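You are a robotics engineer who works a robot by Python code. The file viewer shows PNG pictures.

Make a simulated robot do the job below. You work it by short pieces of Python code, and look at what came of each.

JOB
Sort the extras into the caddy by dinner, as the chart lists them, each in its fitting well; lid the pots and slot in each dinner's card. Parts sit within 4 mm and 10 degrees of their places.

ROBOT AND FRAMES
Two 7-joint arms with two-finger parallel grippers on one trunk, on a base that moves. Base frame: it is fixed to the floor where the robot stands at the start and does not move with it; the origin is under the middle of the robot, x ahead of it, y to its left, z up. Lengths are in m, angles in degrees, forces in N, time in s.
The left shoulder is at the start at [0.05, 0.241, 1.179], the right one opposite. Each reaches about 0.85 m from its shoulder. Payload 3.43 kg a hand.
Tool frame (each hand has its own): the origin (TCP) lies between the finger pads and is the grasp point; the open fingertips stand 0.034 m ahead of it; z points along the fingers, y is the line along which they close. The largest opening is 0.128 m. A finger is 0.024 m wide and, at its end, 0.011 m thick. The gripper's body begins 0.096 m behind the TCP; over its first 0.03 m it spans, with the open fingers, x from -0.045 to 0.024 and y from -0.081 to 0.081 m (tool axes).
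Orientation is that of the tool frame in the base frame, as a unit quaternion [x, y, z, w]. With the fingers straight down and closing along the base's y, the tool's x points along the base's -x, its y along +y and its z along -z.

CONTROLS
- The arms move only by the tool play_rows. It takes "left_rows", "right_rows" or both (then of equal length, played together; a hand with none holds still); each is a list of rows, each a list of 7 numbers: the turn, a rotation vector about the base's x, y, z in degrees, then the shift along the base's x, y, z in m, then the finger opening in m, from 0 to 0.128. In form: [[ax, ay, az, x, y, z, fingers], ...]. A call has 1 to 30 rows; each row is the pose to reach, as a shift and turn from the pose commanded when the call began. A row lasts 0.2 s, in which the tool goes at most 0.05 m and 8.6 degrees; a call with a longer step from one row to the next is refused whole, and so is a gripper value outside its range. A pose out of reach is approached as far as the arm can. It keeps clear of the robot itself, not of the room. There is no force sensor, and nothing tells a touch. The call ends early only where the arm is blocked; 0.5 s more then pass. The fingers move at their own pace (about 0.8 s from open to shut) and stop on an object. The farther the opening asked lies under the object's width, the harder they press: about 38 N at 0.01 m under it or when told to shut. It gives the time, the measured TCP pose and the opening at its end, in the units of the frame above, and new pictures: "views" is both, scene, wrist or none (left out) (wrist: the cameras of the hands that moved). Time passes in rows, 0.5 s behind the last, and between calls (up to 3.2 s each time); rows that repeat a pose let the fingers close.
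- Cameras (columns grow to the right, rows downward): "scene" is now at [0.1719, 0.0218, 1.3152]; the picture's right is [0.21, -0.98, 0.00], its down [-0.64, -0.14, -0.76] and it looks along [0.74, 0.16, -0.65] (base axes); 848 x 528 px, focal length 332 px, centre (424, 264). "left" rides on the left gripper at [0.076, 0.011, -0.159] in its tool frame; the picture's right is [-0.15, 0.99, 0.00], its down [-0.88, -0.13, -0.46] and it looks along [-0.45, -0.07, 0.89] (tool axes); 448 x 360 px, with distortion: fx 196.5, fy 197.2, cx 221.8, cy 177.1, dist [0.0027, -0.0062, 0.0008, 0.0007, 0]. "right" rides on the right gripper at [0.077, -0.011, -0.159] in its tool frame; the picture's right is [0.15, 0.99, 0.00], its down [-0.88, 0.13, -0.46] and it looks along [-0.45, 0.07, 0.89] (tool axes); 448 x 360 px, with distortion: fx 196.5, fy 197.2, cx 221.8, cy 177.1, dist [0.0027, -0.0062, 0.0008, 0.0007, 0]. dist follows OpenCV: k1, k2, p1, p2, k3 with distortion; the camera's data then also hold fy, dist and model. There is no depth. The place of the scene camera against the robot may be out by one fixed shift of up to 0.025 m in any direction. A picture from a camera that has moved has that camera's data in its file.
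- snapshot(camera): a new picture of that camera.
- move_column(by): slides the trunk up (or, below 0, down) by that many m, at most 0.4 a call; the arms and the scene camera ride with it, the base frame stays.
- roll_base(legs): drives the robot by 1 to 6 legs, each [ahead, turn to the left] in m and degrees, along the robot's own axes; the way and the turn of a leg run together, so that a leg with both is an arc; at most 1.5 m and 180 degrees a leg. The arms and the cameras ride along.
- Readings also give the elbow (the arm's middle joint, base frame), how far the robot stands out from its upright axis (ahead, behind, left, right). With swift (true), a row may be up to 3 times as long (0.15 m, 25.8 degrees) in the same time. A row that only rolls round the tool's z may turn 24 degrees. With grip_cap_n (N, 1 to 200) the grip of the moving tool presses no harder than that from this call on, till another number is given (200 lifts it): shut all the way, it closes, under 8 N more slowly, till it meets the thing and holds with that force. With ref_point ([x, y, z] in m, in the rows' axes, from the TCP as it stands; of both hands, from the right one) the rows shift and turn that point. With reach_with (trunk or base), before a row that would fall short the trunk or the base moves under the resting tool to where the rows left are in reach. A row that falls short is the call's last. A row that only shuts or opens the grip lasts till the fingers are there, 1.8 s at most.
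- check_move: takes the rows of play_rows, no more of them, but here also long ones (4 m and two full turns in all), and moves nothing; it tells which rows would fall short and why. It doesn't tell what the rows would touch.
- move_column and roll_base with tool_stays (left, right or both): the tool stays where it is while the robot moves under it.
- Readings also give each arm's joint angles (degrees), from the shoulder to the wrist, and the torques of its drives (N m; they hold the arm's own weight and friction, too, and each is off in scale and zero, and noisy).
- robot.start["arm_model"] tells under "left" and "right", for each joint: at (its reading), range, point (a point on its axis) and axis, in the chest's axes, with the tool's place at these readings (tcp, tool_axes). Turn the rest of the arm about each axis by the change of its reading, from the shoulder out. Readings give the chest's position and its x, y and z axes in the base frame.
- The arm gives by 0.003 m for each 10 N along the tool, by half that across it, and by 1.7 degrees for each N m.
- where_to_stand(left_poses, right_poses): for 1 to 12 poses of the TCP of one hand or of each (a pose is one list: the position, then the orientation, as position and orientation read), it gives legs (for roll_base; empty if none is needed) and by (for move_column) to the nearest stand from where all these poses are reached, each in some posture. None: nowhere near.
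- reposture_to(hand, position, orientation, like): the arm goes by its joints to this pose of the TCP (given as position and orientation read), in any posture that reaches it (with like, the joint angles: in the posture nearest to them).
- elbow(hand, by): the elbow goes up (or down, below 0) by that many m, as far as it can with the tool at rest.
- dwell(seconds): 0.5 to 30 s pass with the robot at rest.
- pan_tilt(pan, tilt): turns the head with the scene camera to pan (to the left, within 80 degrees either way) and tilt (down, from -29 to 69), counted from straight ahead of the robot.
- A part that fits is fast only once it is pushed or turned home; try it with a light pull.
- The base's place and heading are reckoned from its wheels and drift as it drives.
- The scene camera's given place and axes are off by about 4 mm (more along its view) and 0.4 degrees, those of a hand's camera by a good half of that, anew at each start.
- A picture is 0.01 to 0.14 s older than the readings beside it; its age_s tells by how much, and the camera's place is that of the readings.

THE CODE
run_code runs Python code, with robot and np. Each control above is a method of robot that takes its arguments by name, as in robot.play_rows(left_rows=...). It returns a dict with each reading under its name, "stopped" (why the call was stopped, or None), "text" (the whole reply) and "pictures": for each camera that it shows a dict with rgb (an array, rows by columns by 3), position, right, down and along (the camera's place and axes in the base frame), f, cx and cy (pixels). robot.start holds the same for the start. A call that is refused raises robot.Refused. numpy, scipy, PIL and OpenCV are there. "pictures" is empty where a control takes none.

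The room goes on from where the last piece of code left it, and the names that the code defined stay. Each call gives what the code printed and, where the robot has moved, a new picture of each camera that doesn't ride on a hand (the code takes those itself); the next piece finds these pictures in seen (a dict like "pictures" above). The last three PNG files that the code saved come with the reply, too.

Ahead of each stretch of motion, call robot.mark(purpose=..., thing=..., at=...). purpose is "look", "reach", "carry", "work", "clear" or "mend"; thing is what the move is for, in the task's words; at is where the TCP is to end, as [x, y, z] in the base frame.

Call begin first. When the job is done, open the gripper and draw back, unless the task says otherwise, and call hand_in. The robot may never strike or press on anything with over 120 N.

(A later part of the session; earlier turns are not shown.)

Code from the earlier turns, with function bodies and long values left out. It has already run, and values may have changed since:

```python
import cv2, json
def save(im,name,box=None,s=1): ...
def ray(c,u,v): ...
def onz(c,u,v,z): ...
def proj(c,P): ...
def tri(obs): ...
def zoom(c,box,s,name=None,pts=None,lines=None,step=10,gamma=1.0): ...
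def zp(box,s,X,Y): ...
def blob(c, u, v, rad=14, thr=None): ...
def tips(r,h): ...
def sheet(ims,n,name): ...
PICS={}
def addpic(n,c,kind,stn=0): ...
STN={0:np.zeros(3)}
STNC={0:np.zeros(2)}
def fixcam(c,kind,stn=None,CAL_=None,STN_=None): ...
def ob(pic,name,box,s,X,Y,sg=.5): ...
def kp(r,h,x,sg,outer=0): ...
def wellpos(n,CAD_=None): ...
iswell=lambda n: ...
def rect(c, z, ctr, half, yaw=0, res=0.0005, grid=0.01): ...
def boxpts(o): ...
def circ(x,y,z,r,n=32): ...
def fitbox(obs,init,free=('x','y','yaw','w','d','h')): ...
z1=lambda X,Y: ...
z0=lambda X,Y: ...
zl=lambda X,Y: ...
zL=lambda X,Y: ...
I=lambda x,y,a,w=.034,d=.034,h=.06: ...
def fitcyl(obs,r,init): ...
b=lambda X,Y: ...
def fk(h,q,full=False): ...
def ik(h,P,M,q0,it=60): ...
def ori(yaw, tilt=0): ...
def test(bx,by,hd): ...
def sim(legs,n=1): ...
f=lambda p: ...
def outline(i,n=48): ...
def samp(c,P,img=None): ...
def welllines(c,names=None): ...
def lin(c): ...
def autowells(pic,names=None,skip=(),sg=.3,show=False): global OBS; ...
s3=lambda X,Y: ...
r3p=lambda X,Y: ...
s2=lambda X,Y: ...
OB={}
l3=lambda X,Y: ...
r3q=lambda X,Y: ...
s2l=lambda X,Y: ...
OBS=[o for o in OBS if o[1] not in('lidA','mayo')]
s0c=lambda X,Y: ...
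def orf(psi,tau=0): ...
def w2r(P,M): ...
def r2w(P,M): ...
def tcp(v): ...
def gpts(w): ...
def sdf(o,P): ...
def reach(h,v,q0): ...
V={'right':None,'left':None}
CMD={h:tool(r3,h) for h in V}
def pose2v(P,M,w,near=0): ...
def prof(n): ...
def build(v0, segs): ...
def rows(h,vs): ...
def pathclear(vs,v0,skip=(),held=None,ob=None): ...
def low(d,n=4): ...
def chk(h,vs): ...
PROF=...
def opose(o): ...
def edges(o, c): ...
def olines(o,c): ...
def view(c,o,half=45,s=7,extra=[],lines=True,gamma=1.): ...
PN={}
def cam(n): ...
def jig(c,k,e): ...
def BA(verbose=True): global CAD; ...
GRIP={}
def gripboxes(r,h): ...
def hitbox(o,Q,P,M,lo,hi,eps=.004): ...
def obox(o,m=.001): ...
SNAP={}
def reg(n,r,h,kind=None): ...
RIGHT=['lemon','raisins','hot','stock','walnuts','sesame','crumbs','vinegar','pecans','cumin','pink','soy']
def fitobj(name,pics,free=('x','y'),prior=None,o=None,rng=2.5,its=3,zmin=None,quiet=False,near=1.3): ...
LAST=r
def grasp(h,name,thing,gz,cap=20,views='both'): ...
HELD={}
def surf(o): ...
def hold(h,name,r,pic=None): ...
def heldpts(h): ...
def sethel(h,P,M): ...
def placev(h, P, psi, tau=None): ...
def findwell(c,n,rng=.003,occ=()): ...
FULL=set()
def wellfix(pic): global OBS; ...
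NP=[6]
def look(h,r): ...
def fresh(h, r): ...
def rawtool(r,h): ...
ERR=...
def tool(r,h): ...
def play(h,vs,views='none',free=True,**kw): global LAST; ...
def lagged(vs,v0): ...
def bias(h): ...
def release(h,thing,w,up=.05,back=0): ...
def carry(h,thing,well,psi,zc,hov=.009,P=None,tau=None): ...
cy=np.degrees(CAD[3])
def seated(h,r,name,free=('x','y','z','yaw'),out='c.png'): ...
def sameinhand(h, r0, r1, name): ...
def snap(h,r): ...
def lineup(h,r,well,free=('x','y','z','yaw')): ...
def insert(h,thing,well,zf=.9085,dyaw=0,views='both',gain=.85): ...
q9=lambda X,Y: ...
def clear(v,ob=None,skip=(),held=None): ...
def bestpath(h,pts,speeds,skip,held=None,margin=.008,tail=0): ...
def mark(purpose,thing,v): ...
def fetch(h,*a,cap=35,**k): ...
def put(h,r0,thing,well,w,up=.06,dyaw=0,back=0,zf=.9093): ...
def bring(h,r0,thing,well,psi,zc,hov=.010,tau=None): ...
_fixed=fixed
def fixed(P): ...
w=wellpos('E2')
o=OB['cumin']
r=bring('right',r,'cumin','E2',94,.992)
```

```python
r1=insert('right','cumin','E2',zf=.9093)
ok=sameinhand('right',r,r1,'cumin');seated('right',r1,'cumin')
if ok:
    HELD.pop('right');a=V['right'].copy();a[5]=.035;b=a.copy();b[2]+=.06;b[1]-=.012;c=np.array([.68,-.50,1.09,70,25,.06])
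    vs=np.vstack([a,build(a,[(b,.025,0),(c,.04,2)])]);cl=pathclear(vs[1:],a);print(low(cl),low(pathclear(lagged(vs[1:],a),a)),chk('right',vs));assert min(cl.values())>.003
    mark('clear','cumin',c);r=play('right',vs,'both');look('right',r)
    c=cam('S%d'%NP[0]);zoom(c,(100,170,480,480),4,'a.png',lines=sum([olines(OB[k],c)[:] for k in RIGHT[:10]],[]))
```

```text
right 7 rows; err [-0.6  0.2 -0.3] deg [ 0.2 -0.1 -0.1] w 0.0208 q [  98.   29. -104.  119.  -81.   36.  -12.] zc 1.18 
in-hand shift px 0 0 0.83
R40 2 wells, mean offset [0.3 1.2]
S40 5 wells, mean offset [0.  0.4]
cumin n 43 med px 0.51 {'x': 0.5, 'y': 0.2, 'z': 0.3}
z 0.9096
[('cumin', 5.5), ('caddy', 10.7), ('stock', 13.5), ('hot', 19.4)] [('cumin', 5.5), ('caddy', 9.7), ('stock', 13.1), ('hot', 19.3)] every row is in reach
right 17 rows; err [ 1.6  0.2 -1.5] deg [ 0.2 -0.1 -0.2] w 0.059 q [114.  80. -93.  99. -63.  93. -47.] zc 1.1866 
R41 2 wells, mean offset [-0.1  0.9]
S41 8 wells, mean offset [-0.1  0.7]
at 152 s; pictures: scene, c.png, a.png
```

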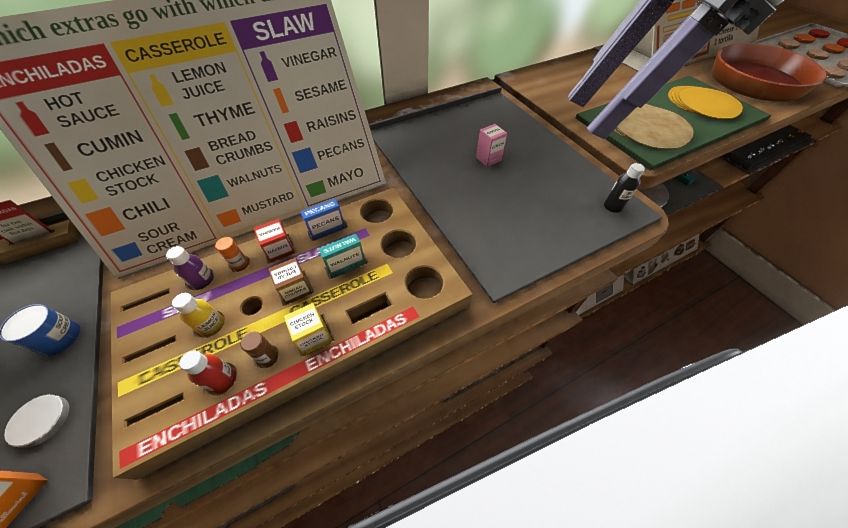

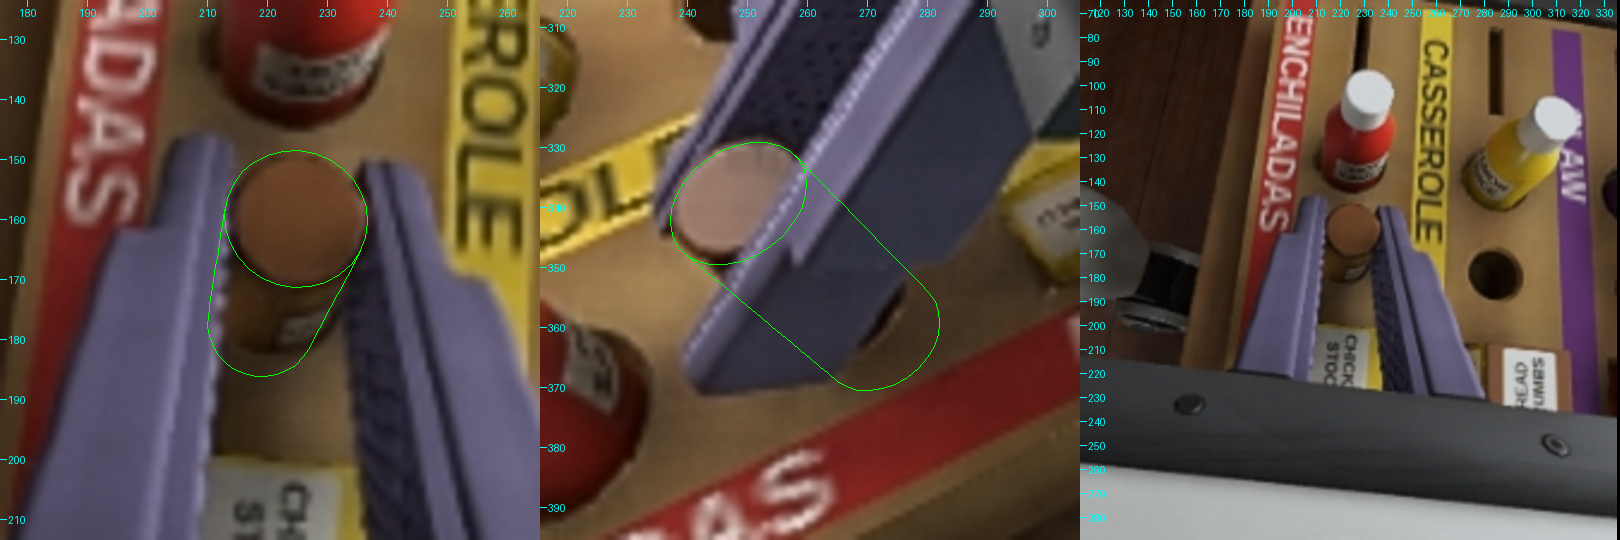

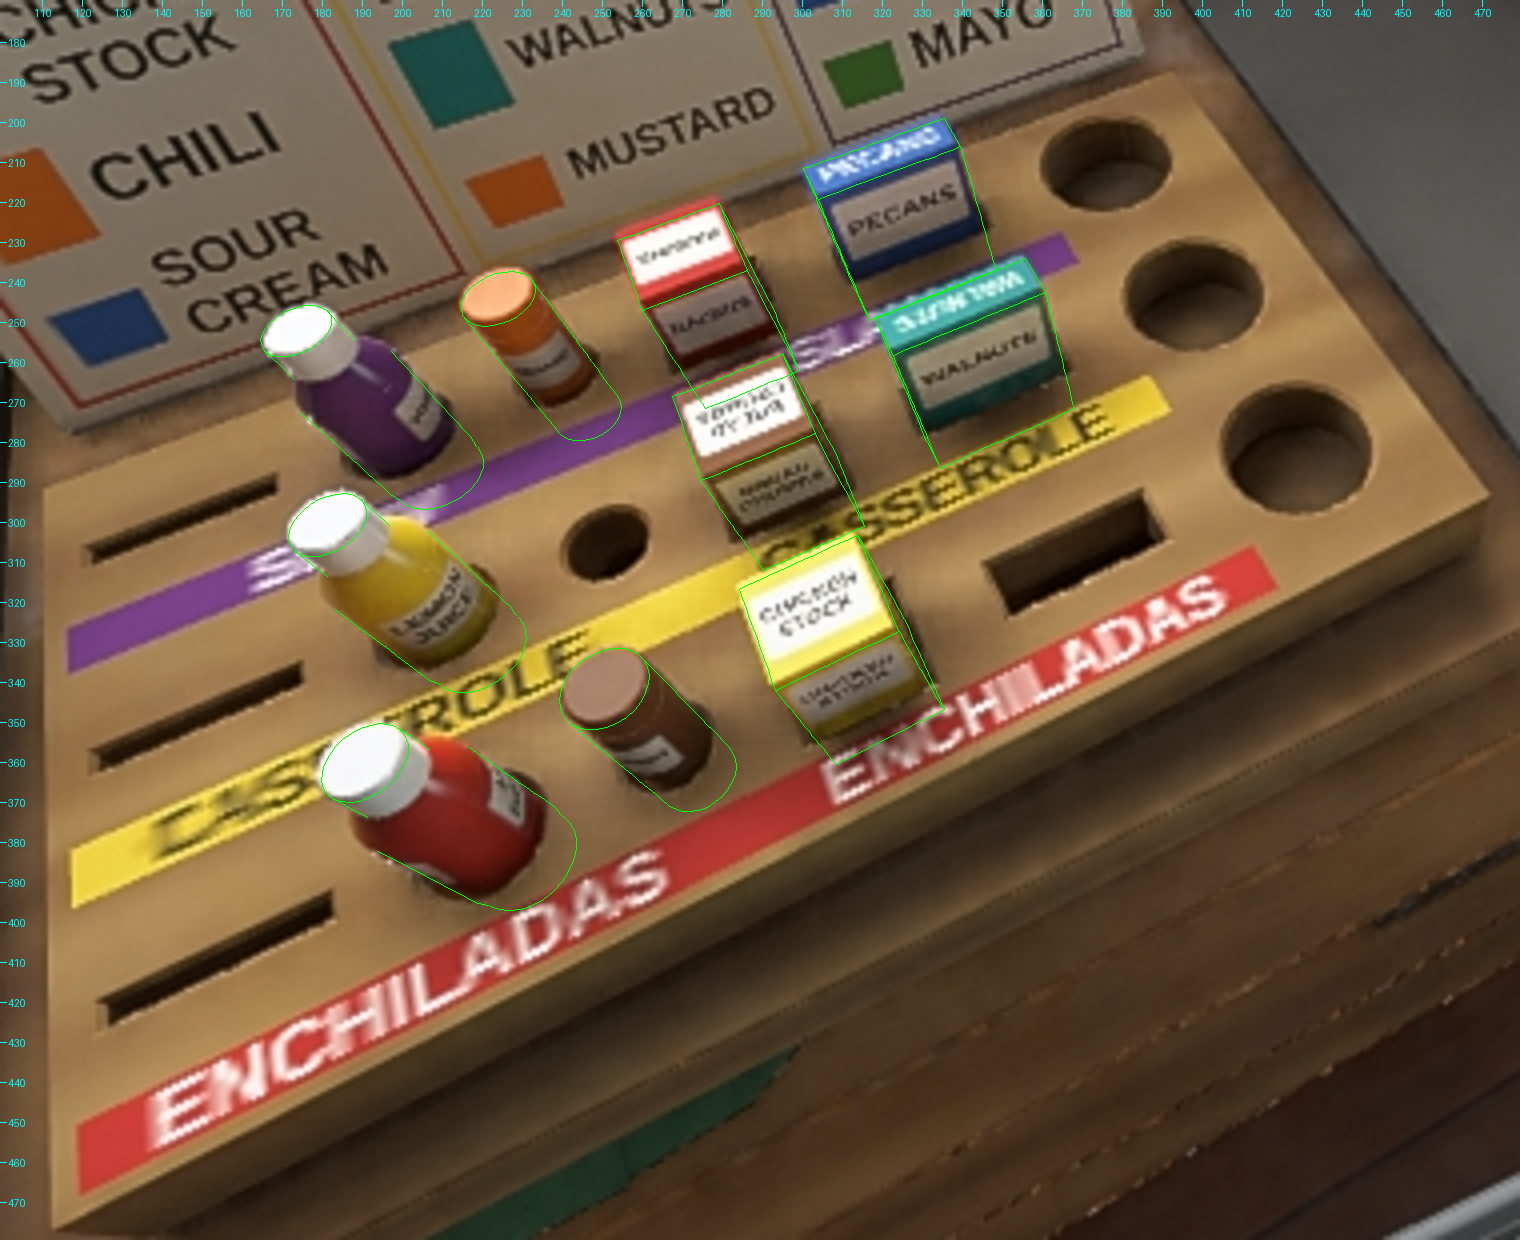

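```python
robot.mark(purpose='look',thing='pots, lids and cards on the left mat',at=[round(float(x),3) for x in CMD['left'][0]])
r=robot.pan_tilt(pan=20,tilt=52);LAST=r
r['pictures']['left']=robot.snapshot(camera='left')['pictures']['left'];rL=r
STN[2]=STN[1]+[0,-.0006,0];STNC[2]=STNC[1];CUR=2
for n in list(PICS):
    if n[1:].isdigit() and int(n[1:])>=5:PICS[n]=(*PICS[n][:2],2)
keep={'S0','S1','S2','S3','S4','L0','R0','L3','R3','R4','R10','R12','R17','R22','R25','R30','S10','S22'}
OBS=[o for o in OBS if o[0] in keep]
for n in list(PN):
    if n not in keep:PN.pop(n)
wellfix.__globals__['FULL']=FULL
F_=set(FULL);FULL.clear();SNAP['L5']={k:v for k,v in OB.items() if k not in RIGHT};wellfix('L5');FULL.update(F_)
a,b=look('left',r)
for k in('L5',a,b):PN.pop(k,None)
BA()
for h in V:V[h]=pose2v(*r2w(*CMD[h]),V[h][5],V[h][3])
c=cam(b);LEFT=['mustard','cream','mayo','thyme','chili','lidA','lidB','lidC']
zoom(c,(40,60,420,380),4,'a.png',lines=sum([olines(OB[k],c) for k in LEFT],[]))
c=cam(a);zoom(c,(110,10,360,250),5,'b.png',lines=sum([olines(OB[k],c) for k in LEFT],[]))
```

```text
L5 7 wells, mean offset [2.4 0.6]
L42 2 wells, mean offset [2.3 0.5]
S42 8 wells, mean offset [0.3 0.1]
scene [ 3.2573 -0.5532 -3.5878] [-0.3717  0.0384  0.1503]
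left [ 0.1238 -1.8876  8.2245] [-0.2793 -0.0656  0.0289]
right [-1.6549 -0.8264 -0.4723] [-0.1053 -0.0937 -0.0424]
shift [-2.3573  7.6624 -6.5004] []
CAD [0.5994 0.0601 0.9332 0.0933 0.0739 0.0637 0.1134 0.167  0.2387 0.3169] yaw 5.346448442849486 sd [0.0005 0.0005 0.0005 0.0015]
{0: array([0., 0., 0.]), 1: array([ 0.0011, -0.0002,  0.0024]), 2: array([ 0.0009, -0.0002,  0.0019])}
rms 0.42365564652013316
wells in robot frame [array([0.5989, 0.0597, 0.9332]), array([ 0.7749, -0.2423,  0.9332])]
  R25 [-0.1 -0.3  0. ] [-0.03  0.01  0.01];  R3 [-0.3  0.  -0.5] [-0.05  0.05 -0.01];  R30 [0.3 0.2 0. ] [ 0.01 -0.02 -0.02];  R4 [ 0.4  0.1 -0.1] [-0.01 -0.04 -0.05];  S0 [-0.  -0.2 -0.1] [-0.02  0.04 -0.01];  S1 [-0.1  0.1 -0. ] [0.01 0.02 0.01];  S10 [ 0.1 -0.1 -0.1] [-0.03 -0.01 -0.02];  S2 [-0.2  0.1  0.1] [-0.01 -0.01 -0.02];  S22 [ 0.  -0.1  0. ] [-0.01 -0.01 -0.01];  S3 [ 0.  -0.1  0. ] [-0.04  0.01 -0.04];  S4 [-0.  -0.2  0.1] [-0.04  0.01 -0.05];  S42 [ 0.1 -0.1 -0.2] [-0.02  0.01 -0.02];
at 154 s; pictures: scene, a.png, b.png
```

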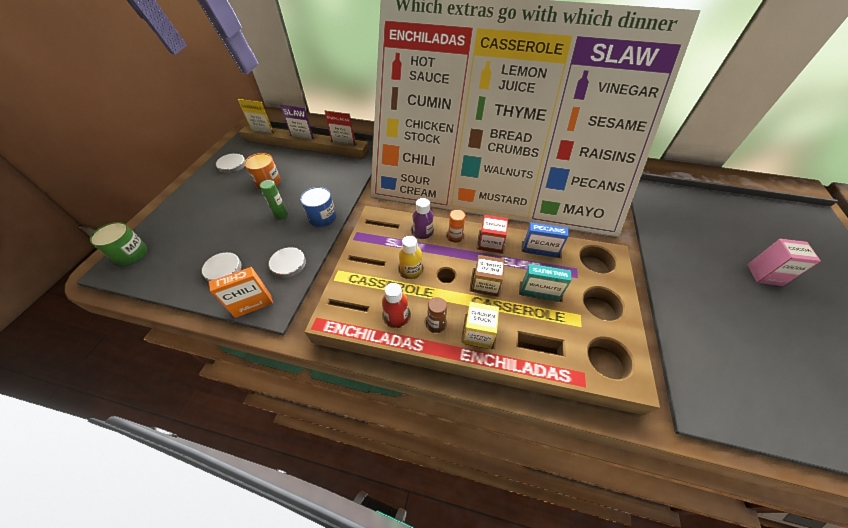

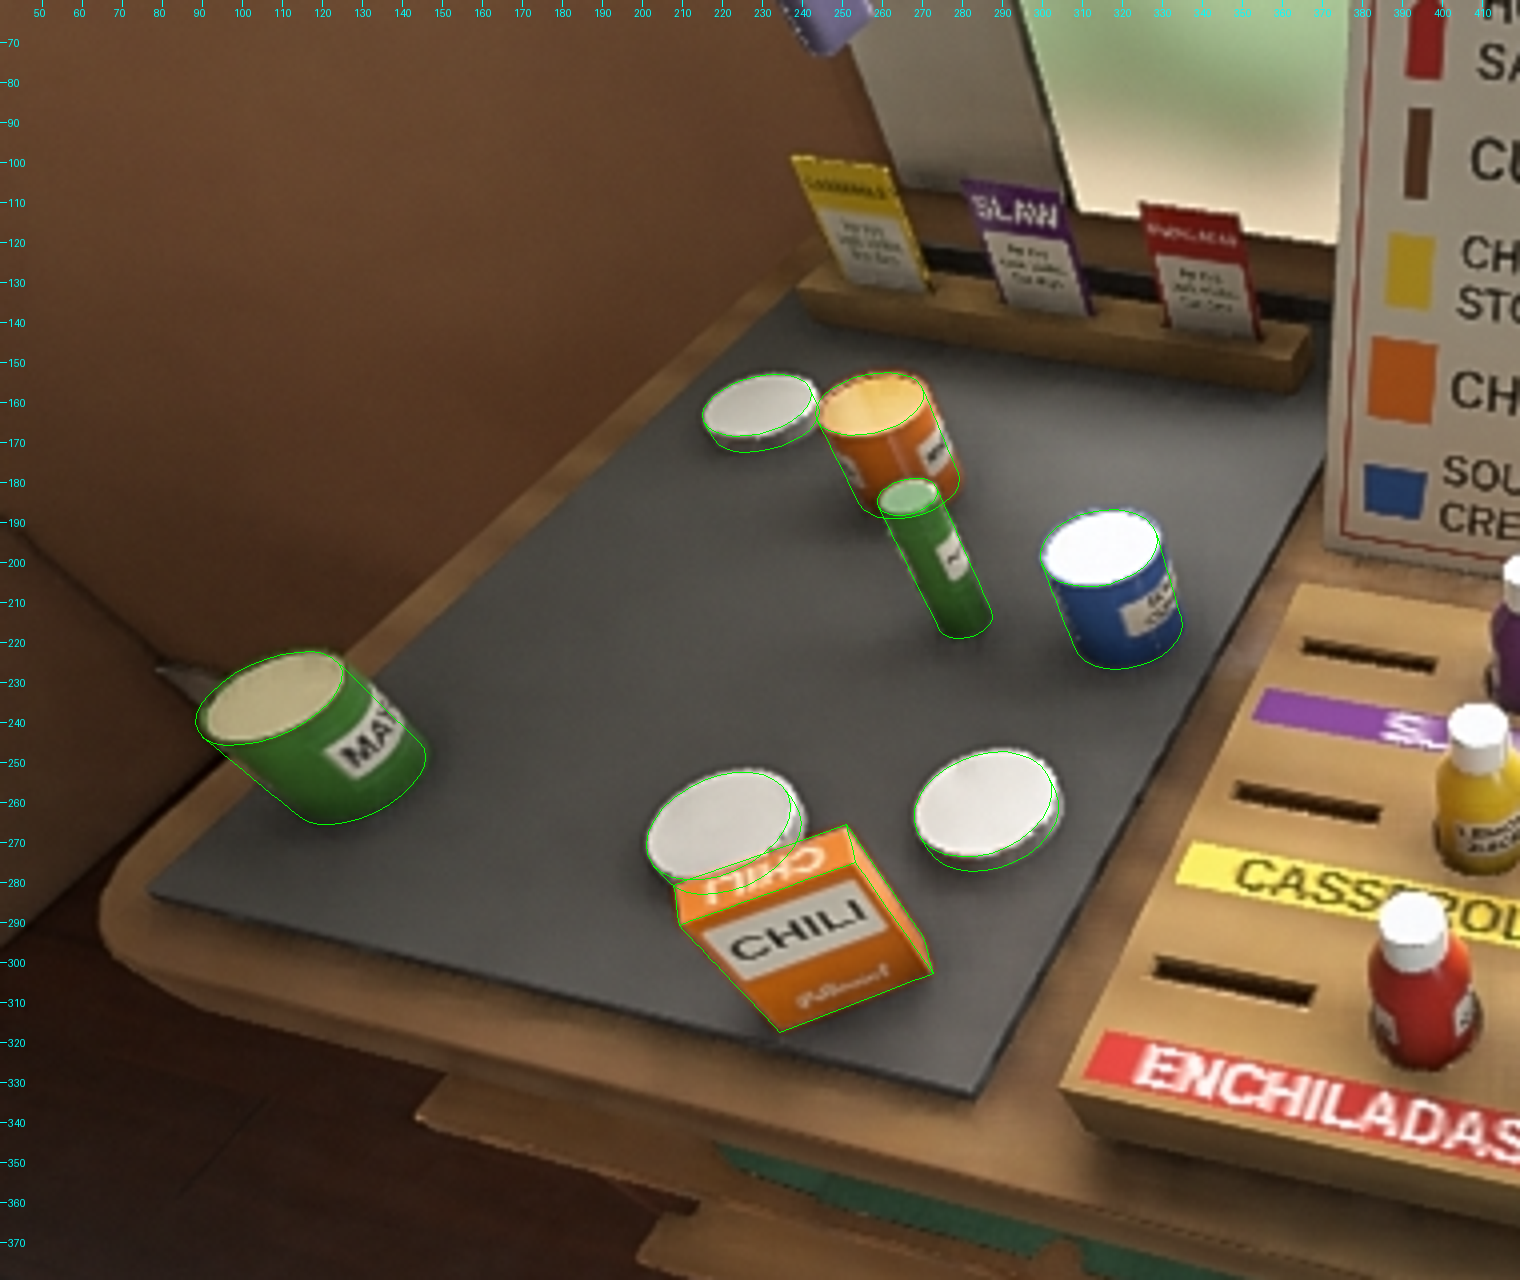

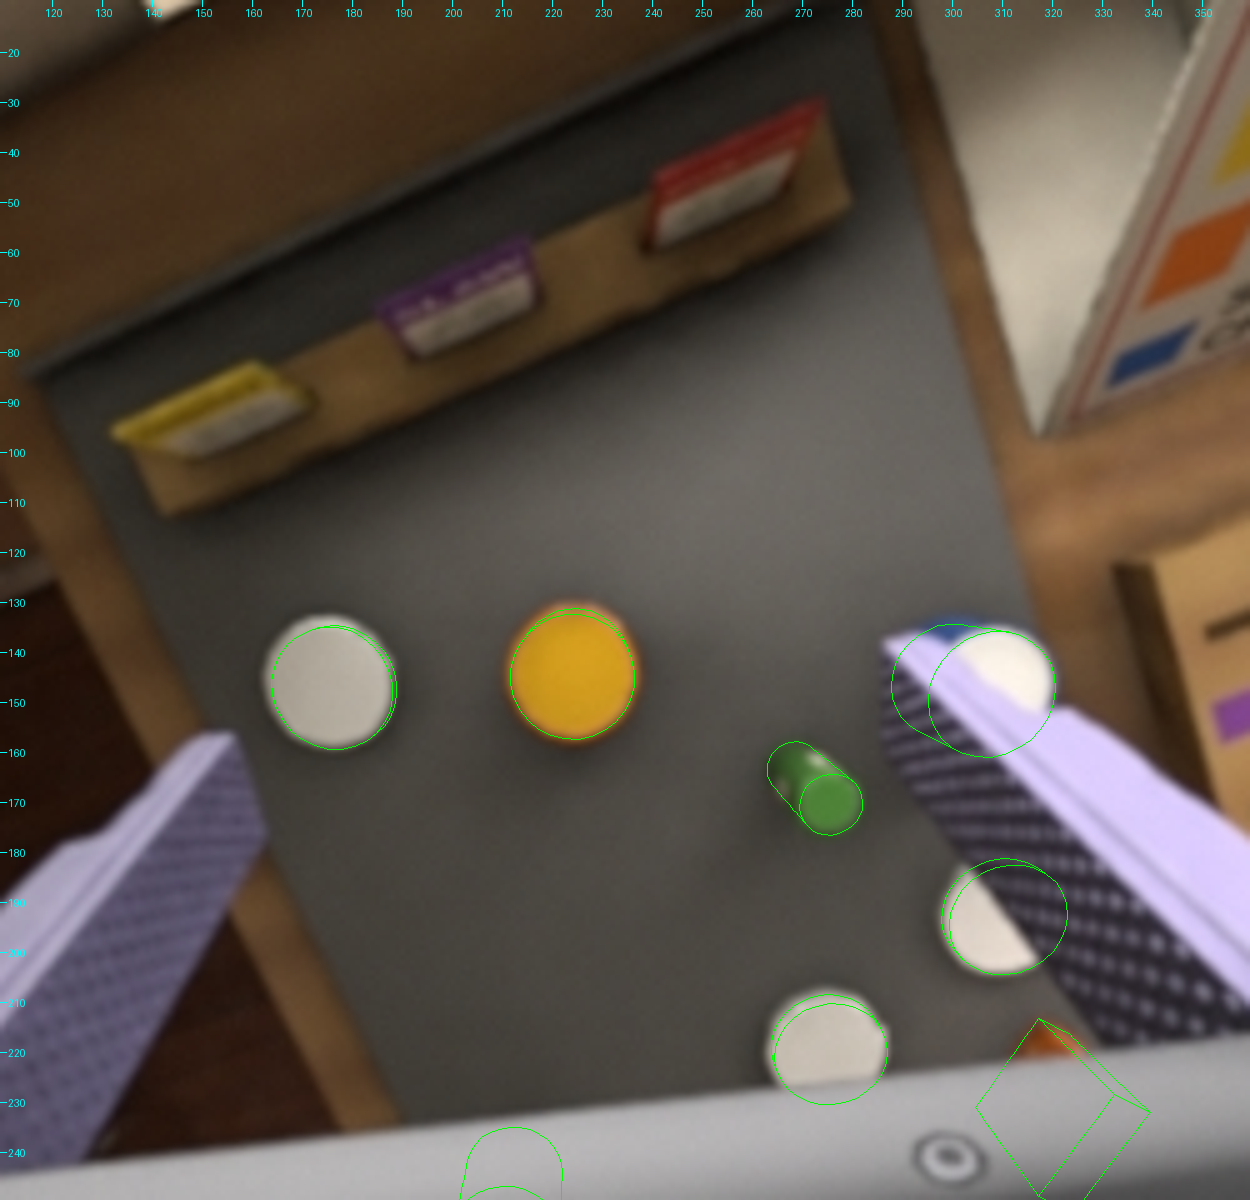

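```python
_edges=edges
def edges(o,c):
    if o['kind'] in('pot','lid'):PROF[o['kind']]=[(0,o['r']),(o['h'],o['r'])]
    return _edges(o,c)
for p in('S42','L42','L3','R3','S2','S0'):SNAP[p]={k:OB[k] for k in LEFT}
for k in('mustard','cream','mayo','lidA','lidB','lidC'):
    o=dict(OB[k])
    for it in range(2):
        o=fitobj(k,['S42','L42','L3','R3'],o=o,quiet=True)
    best=[]
    for rr in np.arange(-.001,.0021,.0005):
        for hh in(-.001,0,.001,.002):
            t=dict(o);t['r']+=rr;t['h']+=hh;sc=0;n=0
            for p in('S42','L42','L3','R3'):
                c=cam(p);im=((c['rgb']/255.)**1.6).astype(np.float32);P,M=opose(t);occ=[obox(b) for kk,b in SNAP[p].items() if kk!=k]+GRIP.get(p,[])
                for Q in edges(t,c):
                    W=Q@M.T+P;uv=proj(c,W);T_=np.gradient(uv,axis=0);T_/=np.linalg.norm(T_,axis=1)[:,None];N=T_[:,::-1]*[1,-1];ok=np.ones(len(W),bool)
                    for b in occ:ok&=~hitbox(c['position'],W,*b)
                    f=lambda X:cv2.remap(im,X[:,:1].astype(np.float32),X[:,1:].astype(np.float32),cv2.INTER_CUBIC)[:,0]
                    g=np.linalg.norm(f(uv+.5*N)-f(uv-.5*N),axis=1);sc+=np.sqrt(g[ok]).sum();n+=ok.sum()
            best.append((sc/n,t['r'],t['h']))
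    print(k,round(o['x'],4),round(o['y'],4),np.round(max(best),4));OB[k]=o
for k in('thyme','chili'):OB[k]=fitobj(k,['S42','L42','L3','R3'],('x','y','yaw'))
q=LAST['left_joint angles']
for n,wl,gz,ps,ta,op,ps2 in[('mustard','C5',.953,-10,0,.07,-40),('cream','E5',.953,-10,0,.07,-40),('mayo','S5',.953,0,0,.07,-40),('thyme','C2',.957,-40,0,.046,cy-90),('chili','E4',.957,44.6-90,0,.04,cy-90),('chili','E4',.957,44.6,0,.07,cy)]:
    o=OB[n];v=[o['x'],o['y'],gz,ps,ta,op];qq,e,d=reach('left',v,q);print(n,np.round(qq),round(e,3),round(d,3),low(clear(v,None,[n])))
    w=wellpos(wl);v=[w[0],w[1],gz+.001,ps2,ta,op-.01];qq,e,d=reach('left',v,q);print('   ',np.round(qq),round(e,3),round(d,3),low(clear(v,None,[n])))
    v[2]=1.06;qq,e,d=reach('left',v,q);print('   hi',np.round(qq),round(e,3),round(d,3))
```

```text
mustard 0.806 0.3278 [0.4796 0.023  0.045 ]
cream 0.7526 0.1868 [0.5545 0.022  0.044 ]
mayo 0.5929 0.4283 [0.2788 0.0215 0.044 ]
lidA 0.6115 0.2736 [0.6059 0.025  0.008 ]
lidB 0.6493 0.1873 [0.7166 0.025  0.009 ]
lidC 0.8283 0.4243 [0.5141 0.0255 0.008 ]
thyme n 262 med px 0.4 {'x': 0.2, 'y': 0.1}
chili n 261 med px 0.21 {'x': -0.0, 'y': 0.4, 'yaw': -0.9}
mustard [  99.   60. -100.   69.  -85.   90.    1.] 0.0 0.525 [('mat', 29.0), ('lidC', 34.8), ('thyme', 44.1), ('cream', 80.7)]
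    [ 99.  -7. -96.  71. -79.  86.  40.] 0.0 0.519 [('caddy', 4.8), ('walnuts', 20.9), ('mat', 30.0), ('pecans', 38.2)]
   hi [110.  -8. -90.  65. -71.  95.  36.] 0.0 0.535
cream [ 101.   60. -100.   98.  -84.   89.   29.] 0.0 0.431 [('thyme', 13.3), ('caddy', 26.2), ('mat', 29.0), ('chart', 65.3)]
    [101.  -7. -96.  86. -78.  84.  53.] 0.0 0.474 [('caddy', 4.8), ('mat', 30.0), ('walnuts', 38.3), ('stock', 93.9)]
   hi [112.  -7. -89.  80. -68.  92.  50.] 0.0 0.492
mayo [ 109.  102. -100.  102.  -92.   99.    2.] 0.0 0.414 [('mat', 29.0), ('lidA', 86.7), ('chili', 160.2), ('thyme', 168.1)]
    [ 97. -12. -96.  50. -80.  88.  23.] 0.0 0.57 [('caddy', 4.8), ('pecans', 21.1), ('mat', 30.0), ('chart', 47.1)]
   hi [107. -15. -92.  41. -74.  98.  19.] 0.0 0.585
thyme [102.  69. -99.  97. -86.  91. -10.] 0.0 0.434 [('cream', 22.5), ('mat', 33.0), ('mustard', 43.7), ('lidB', 55.8)]
    [101.  31. -96. 109. -81.  86.  -6.] 0.0 0.389 [('caddy', 8.8), ('crumbs', 24.1), ('lemon', 26.7), ('sesame', 30.3)]
   hi [110.  30. -89. 103. -71.  97.  -8.] 0.0 0.41
chili [107.  88. -99. 138. -84.  95.   7.] 0.0 0.258 [('mat', 33.0), ('lidB', 36.2), ('lidA', 39.7), ('caddy', 69.0)]
    [101.   8. -95. 103. -80.  84.  11.] 0.0 0.412 [('caddy', 8.8), ('mat', 34.0), ('walnuts', 36.0), ('stock', 42.9)]
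   hi [111.   8. -87.  98. -68.  93.   8.] 0.0 0.432
chili [ 108.   88. -101.  138.  -84.   95.   97.] 0.0 0.258 [('lidB', 29.3), ('mat', 33.0), ('lidA', 54.1), ('caddy', 54.8)]
    [103.   8. -97. 103. -78.  82. 101.] 0.0 0.412 [('caddy', 8.8), ('stock', 13.9), ('mat', 34.0), ('crumbs', 46.3)]
   hi [115.   8. -91.  98. -65.  90.  97.] 0.0 0.432
at 154 s; pictures: none, as the robot has not moved
```

```python
for k in('mustard','cream','mayo'):OB[k].update(r=.0226,h=.045)
for k in('lidA','lidB','lidC'):OB[k].update(r=.025,h=.009)
ERR['left']=[[-.45,.58,-.3],[0,0,-1]]
r=fetch('left','mustard','mustard',.9525,-20,0,.072,zt=1.01)
r=bring('left',r,'mustard','C5',-40,1.006)
```

```text
clear [('mustard', 13.2), ('mat', 29.8), ('lidC', 33.7), ('thyme', 38.7)] 7
left 9 rows; err [0.7 0.5 0.2] deg [0.1 0.3 0. ] w 0.044 q [ 97.  60. -97.  69. -86.  90.  -9.] zc 1.1866 
L43 no wells
S43 8 wells, mean offset [0.2 0.4]
mustard n 56 med px 0.21 {'x': -0.1, 'y': 1.0}
pushed [0.1 0.1] foot in tool [-0.0003 -0.0009  0.0628]
clear [('mat', 1.7), ('caddy', 10.8), ('walnuts', 14.2), ('vinegar', 17.0)] 20
left 20 rows; err [-0.5 -0.6 -0.7] deg [-0.3  0.   0.2] w 0.044 q [101.  -7. -93.  70. -78.  89.  39.] zc 1.1844 
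in-hand shift px -9 -8 0.64
L44 1 wells, mean offset [ 0.9 -0.2]
S44 6 wells, mean offset [0.2 0.3]
mustard n 56 med px 0.4 {'x': -0.3, 'y': 0.1}
mustard n 42 med px 0.19 {'x': -1.1, 'y': 0.0}
mustard n 96 med px 0.27 {'x': -0.5, 'y': 0.0, 'z': -0.5}
foot - well mm [-0.8 -0.6  9.4] yaw -25.2 tilt [-0.5 -0.2]
at 161 s; pictures: scene, b.png, a.png
```

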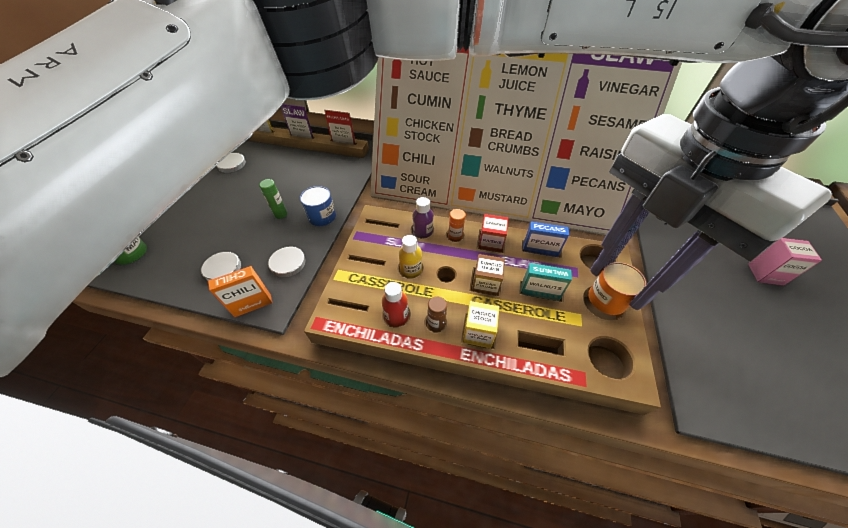

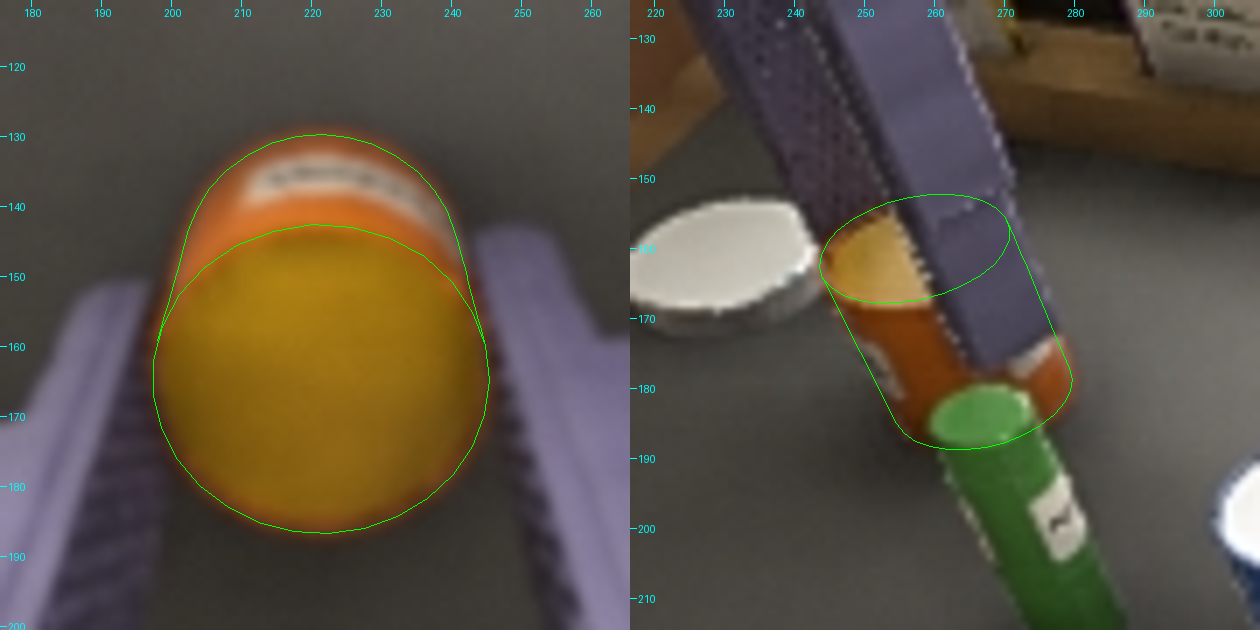

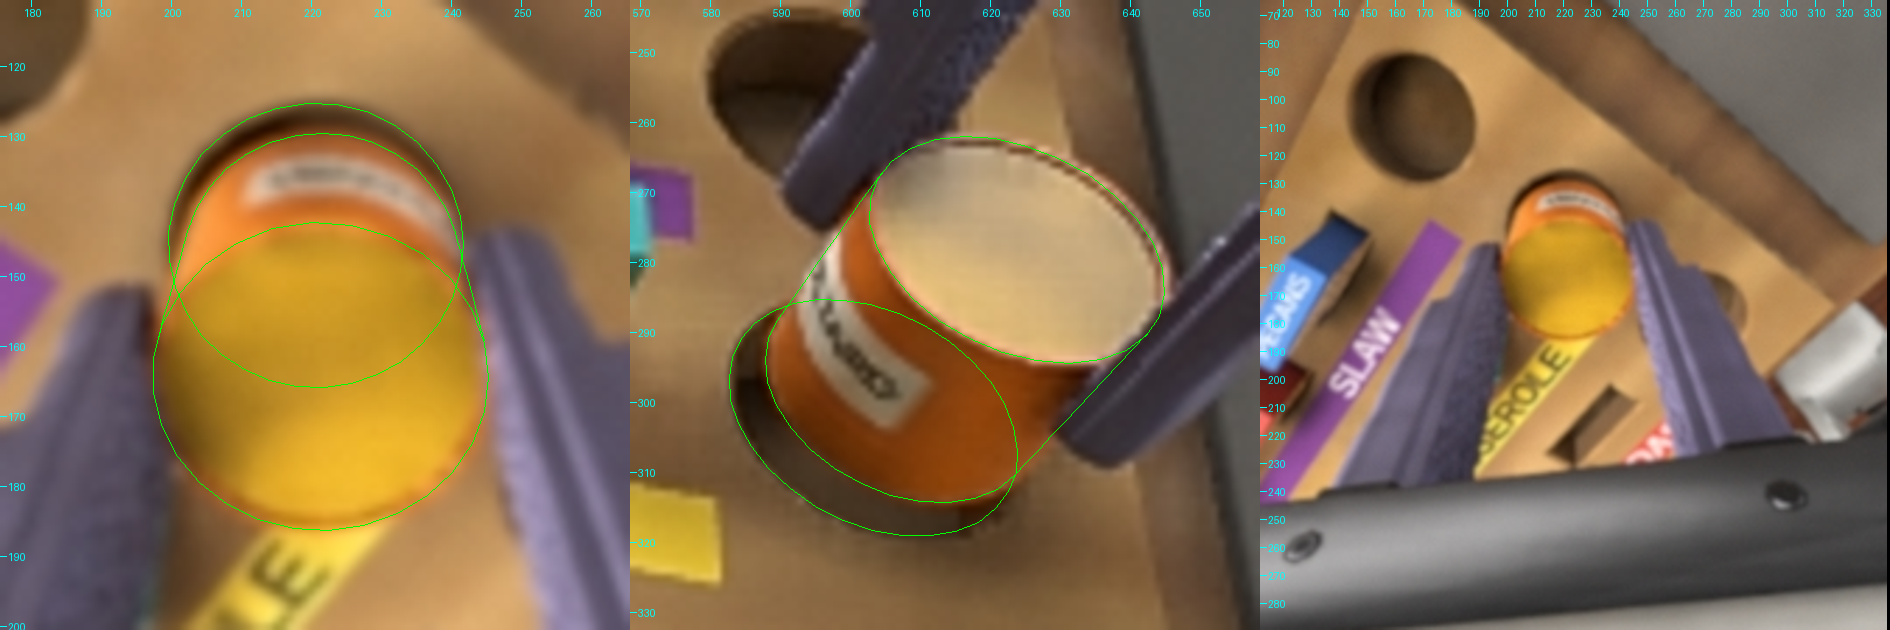

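```python
def sameinhand(h,r0,r1,name):
    c=fixcam(r1['pictures'][h],h,CUR);o=OB[name];u,v=proj(c,[o['x'],o['y'],o['z']+o['h']])[0].astype(int)
    up,dn,hw=(26,0,14) if o['kind']=='pot' else (14,15,10)
    g=lambda r:cv2.GaussianBlur(r['pictures'][h]['rgb'].astype(np.float32),(0,0),.7)
    A,B_=g(r0),g(r1);t=A[v-up:v+dn,u-hw:u+hw+1];m=cv2.matchTemplate(B_[v-up-12:v+dn+12,u-hw-12:u+hw+13],t,cv2.TM_CCOEFF_NORMED)
    _,mx,_,loc=cv2.minMaxLoc(m);print('in-hand shift px',loc[0]-12,loc[1]-12,round(mx,2));return max(abs(loc[0]-12),abs(loc[1]-12))<=1 and mx>.6
put('left',r,'mustard','C5',.058,.065)
r=fetch('left','mayo','mayo',.9525,-15,0,.072,zt=1.025)
r=bring('left',r,'mayo','S5',-35,1.006)
```

```text
left 7 rows; err [ 0.5 -0.3  1.8] deg [-0.3  0.   0.2] w 0.044 q [100.  -7. -97.  71. -78.  85.  39.] zc 1.1806 
in-hand shift px 1 0 0.68
clear [('mustard', 6.0), ('caddy', 8.2), ('walnuts', 21.7), ('mat', 33.4)]
left 5 rows; err [-2.1 -0.9 -1.1] deg [-0.2  0.1  0.2] w 0.0581 q [105.  -8. -93.  68. -74.  91.  38.] zc 1.1804 
L45 2 wells, mean offset [1.  0.2]
S45 6 wells, mean offset [0.1 0.4]
mustard n 74 med px 0.23 {'x': 0.6, 'y': -0.2, 'z': 0.9}
z 0.9102
clear [('mayo', 11.8), ('lemon', 20.5), ('hot', 21.5), ('mat', 29.2)] 22
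left 24 rows; err [0.6 0.7 0.4] deg [0.1 0.1 0. ] w 0.0444 q [107. 102. -99. 102. -92.  98. -13.] zc 1.1806 
L46 no wells
S46 7 wells, mean offset [0.2 0.3]
mayo n 56 med px 0.7 {'x': -0.2, 'y': 1.1}
pushed [0.1 0.3] foot in tool [-0.0005 -0.001   0.0627]
clear [('mat', 1.4), ('caddy', 10.7), ('pecans', 13.8), ('lemon', 17.5)] 23
left 23 rows; err [0.7 0.3 0.4] deg [-0.1  0.1 -0.2] w 0.0444 q [100. -13. -94.  48. -79.  92.  27.] zc 1.1804 
in-hand shift px 0 -1 0.95
L47 no wells
S47 6 wells, mean offset [0.1 0.4]
mayo n 56 med px 0.5 {'x': 0.4, 'y': -0.3}
mayo n 41 med px 0.18 {'x': 0.1, 'y': -0.2}
mayo n 97 med px 0.38 {'x': 0.2, 'y': -0.2, 'z': -0.1}
foot - well mm [ 0.4 -0.3 10. ] yaw -25.6 tilt [-0.2 -0. ]
at 176 s; pictures: scene, c.png, b.png, a.png
```

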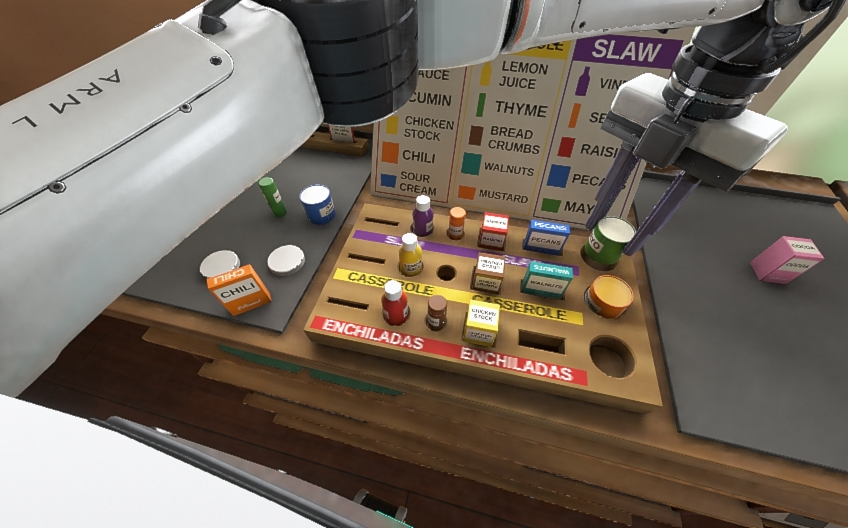

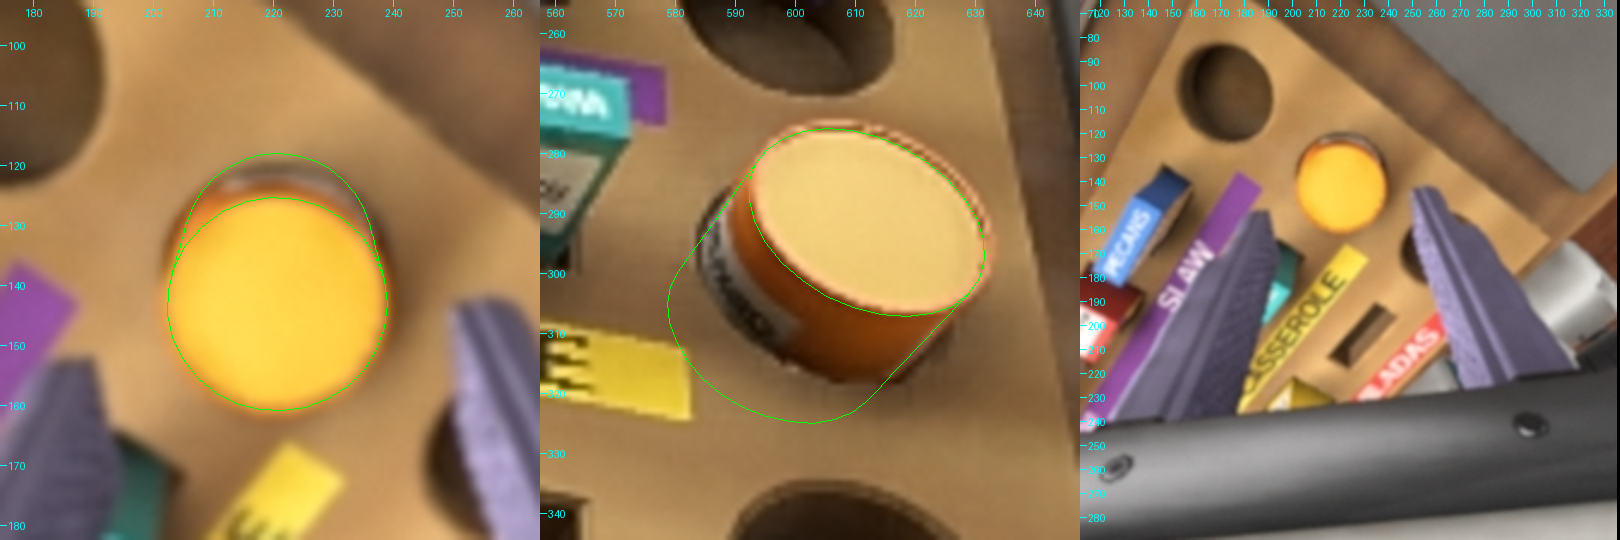

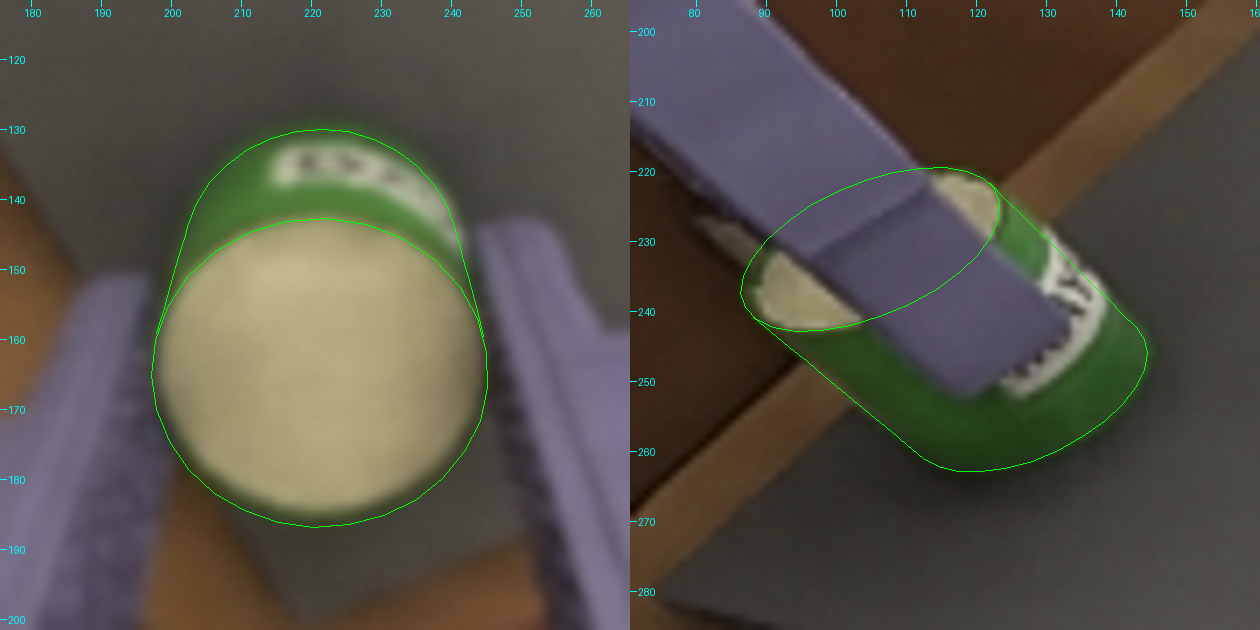

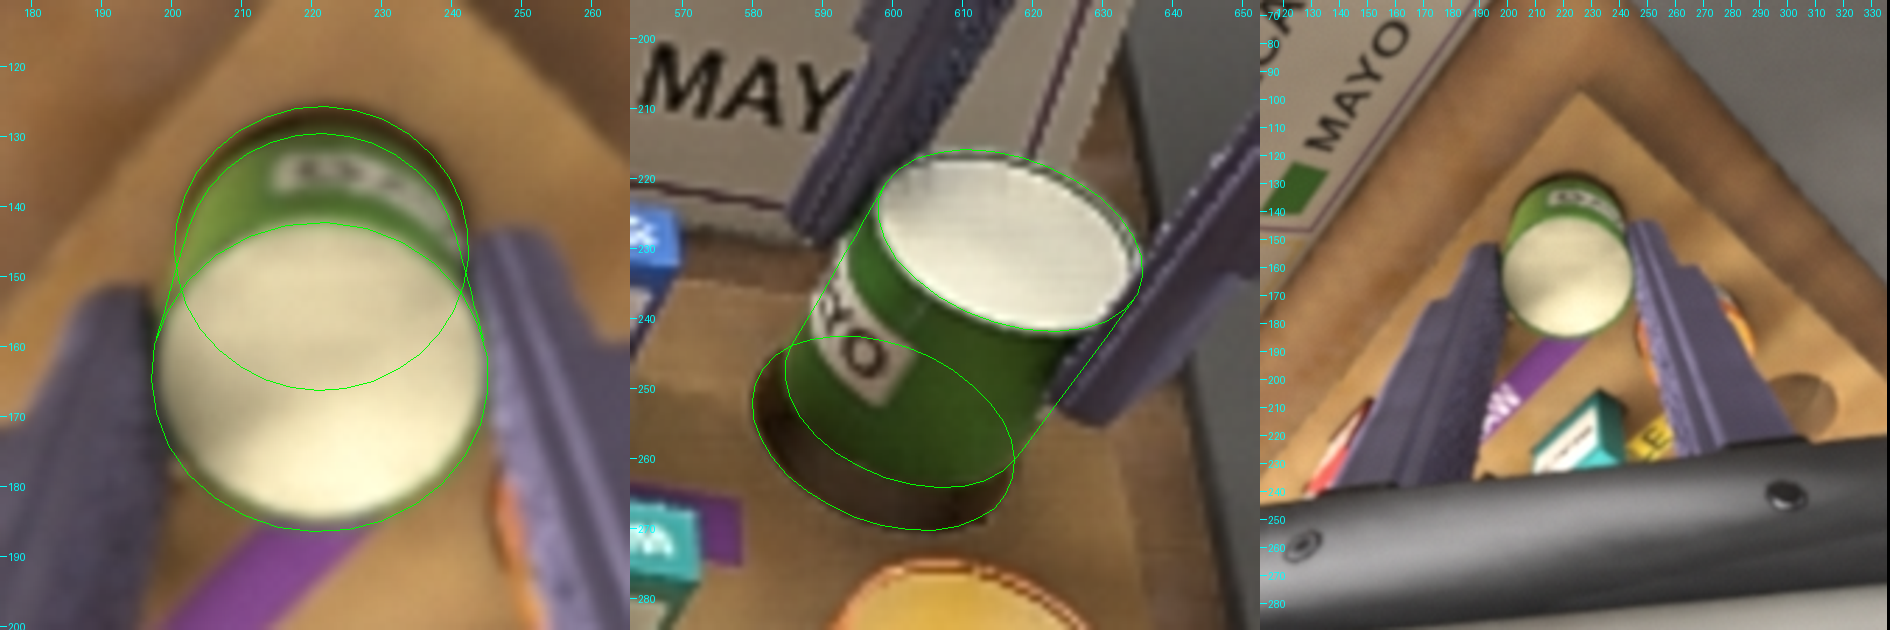

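```python
put('left',r,'mayo','S5',.058,.065,zf=.9097)
r=fetch('left','thyme','thyme',.957,-60,0,.046,zt=1.025)
r=bring('left',r,'thyme','C2',-82,1.006)
```

```text
left 7 rows; err [-0.3  0.4  1.6] deg [ 0.  0. -0.] w 0.0444 q [ 97. -12. -96.  49. -80.  89.  28.] zc 1.1805 
in-hand shift px 0 0 0.99
clear [('mayo', 5.5), ('caddy', 8.1), ('pecans', 18.5), ('mustard', 22.5)]
left 5 rows; err [-0.9  0.2 -0.5] deg [ 0.  -0.1 -0.1] w 0.0588 q [103. -13. -93.  46. -77.  95.  26.] zc 1.1804 
L48 no wells
S48 6 wells, mean offset [0.1 0.5]
mayo n 74 med px 0.5 {'x': -0.3, 'y': -0.3, 'z': 0.5}
z 0.9102
clear [('thyme', 11.3), ('vinegar', 19.7), ('cream', 32.2), ('mat', 33.4)] 18
left 20 rows; err [-0.9 -1.1 -0.6] deg [-0.1 -0.  -0.2] w 0.0209 q [ 98.  69. -95.  97. -87.  92. -30.] zc 1.1857 
L49 no wells
S49 6 wells, mean offset [0.2 0.4]
thyme n 40 med px 0.3 {'x': 0.3, 'y': 0.5}
pushed [-0.3 -0.2] foot in tool [-0.0006 -0.0006  0.0668]
clear [('mat', 1.5), ('caddy', 10.6), ('lemon', 16.9), ('cream', 20.8)] 16
left 16 rows; err [-1.1 -0.   0.8] deg [-0.2  0.   0.2] w 0.0209 q [102.  31. -92. 107. -79.  90.  -4.] zc 1.1833 
in-hand shift px 0 -2 0.55
L50 no wells
S50 4 wells, mean offset [0.1 0.5]
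thyme n 41 med px 0.42 {'x': 0.1, 'y': 0.2}
thyme n 13 med px 0.21 {'x': 0.5, 'y': 1.0}
thyme n 66 med px 0.34 {'x': 1.0, 'y': 1.0, 'z': -0.9}
foot - well mm [0.7 0.8 9.3] yaw -27.0 tilt [-0.1 -0. ]
at 188 s; pictures: scene, c.png, b.png, a.png
```

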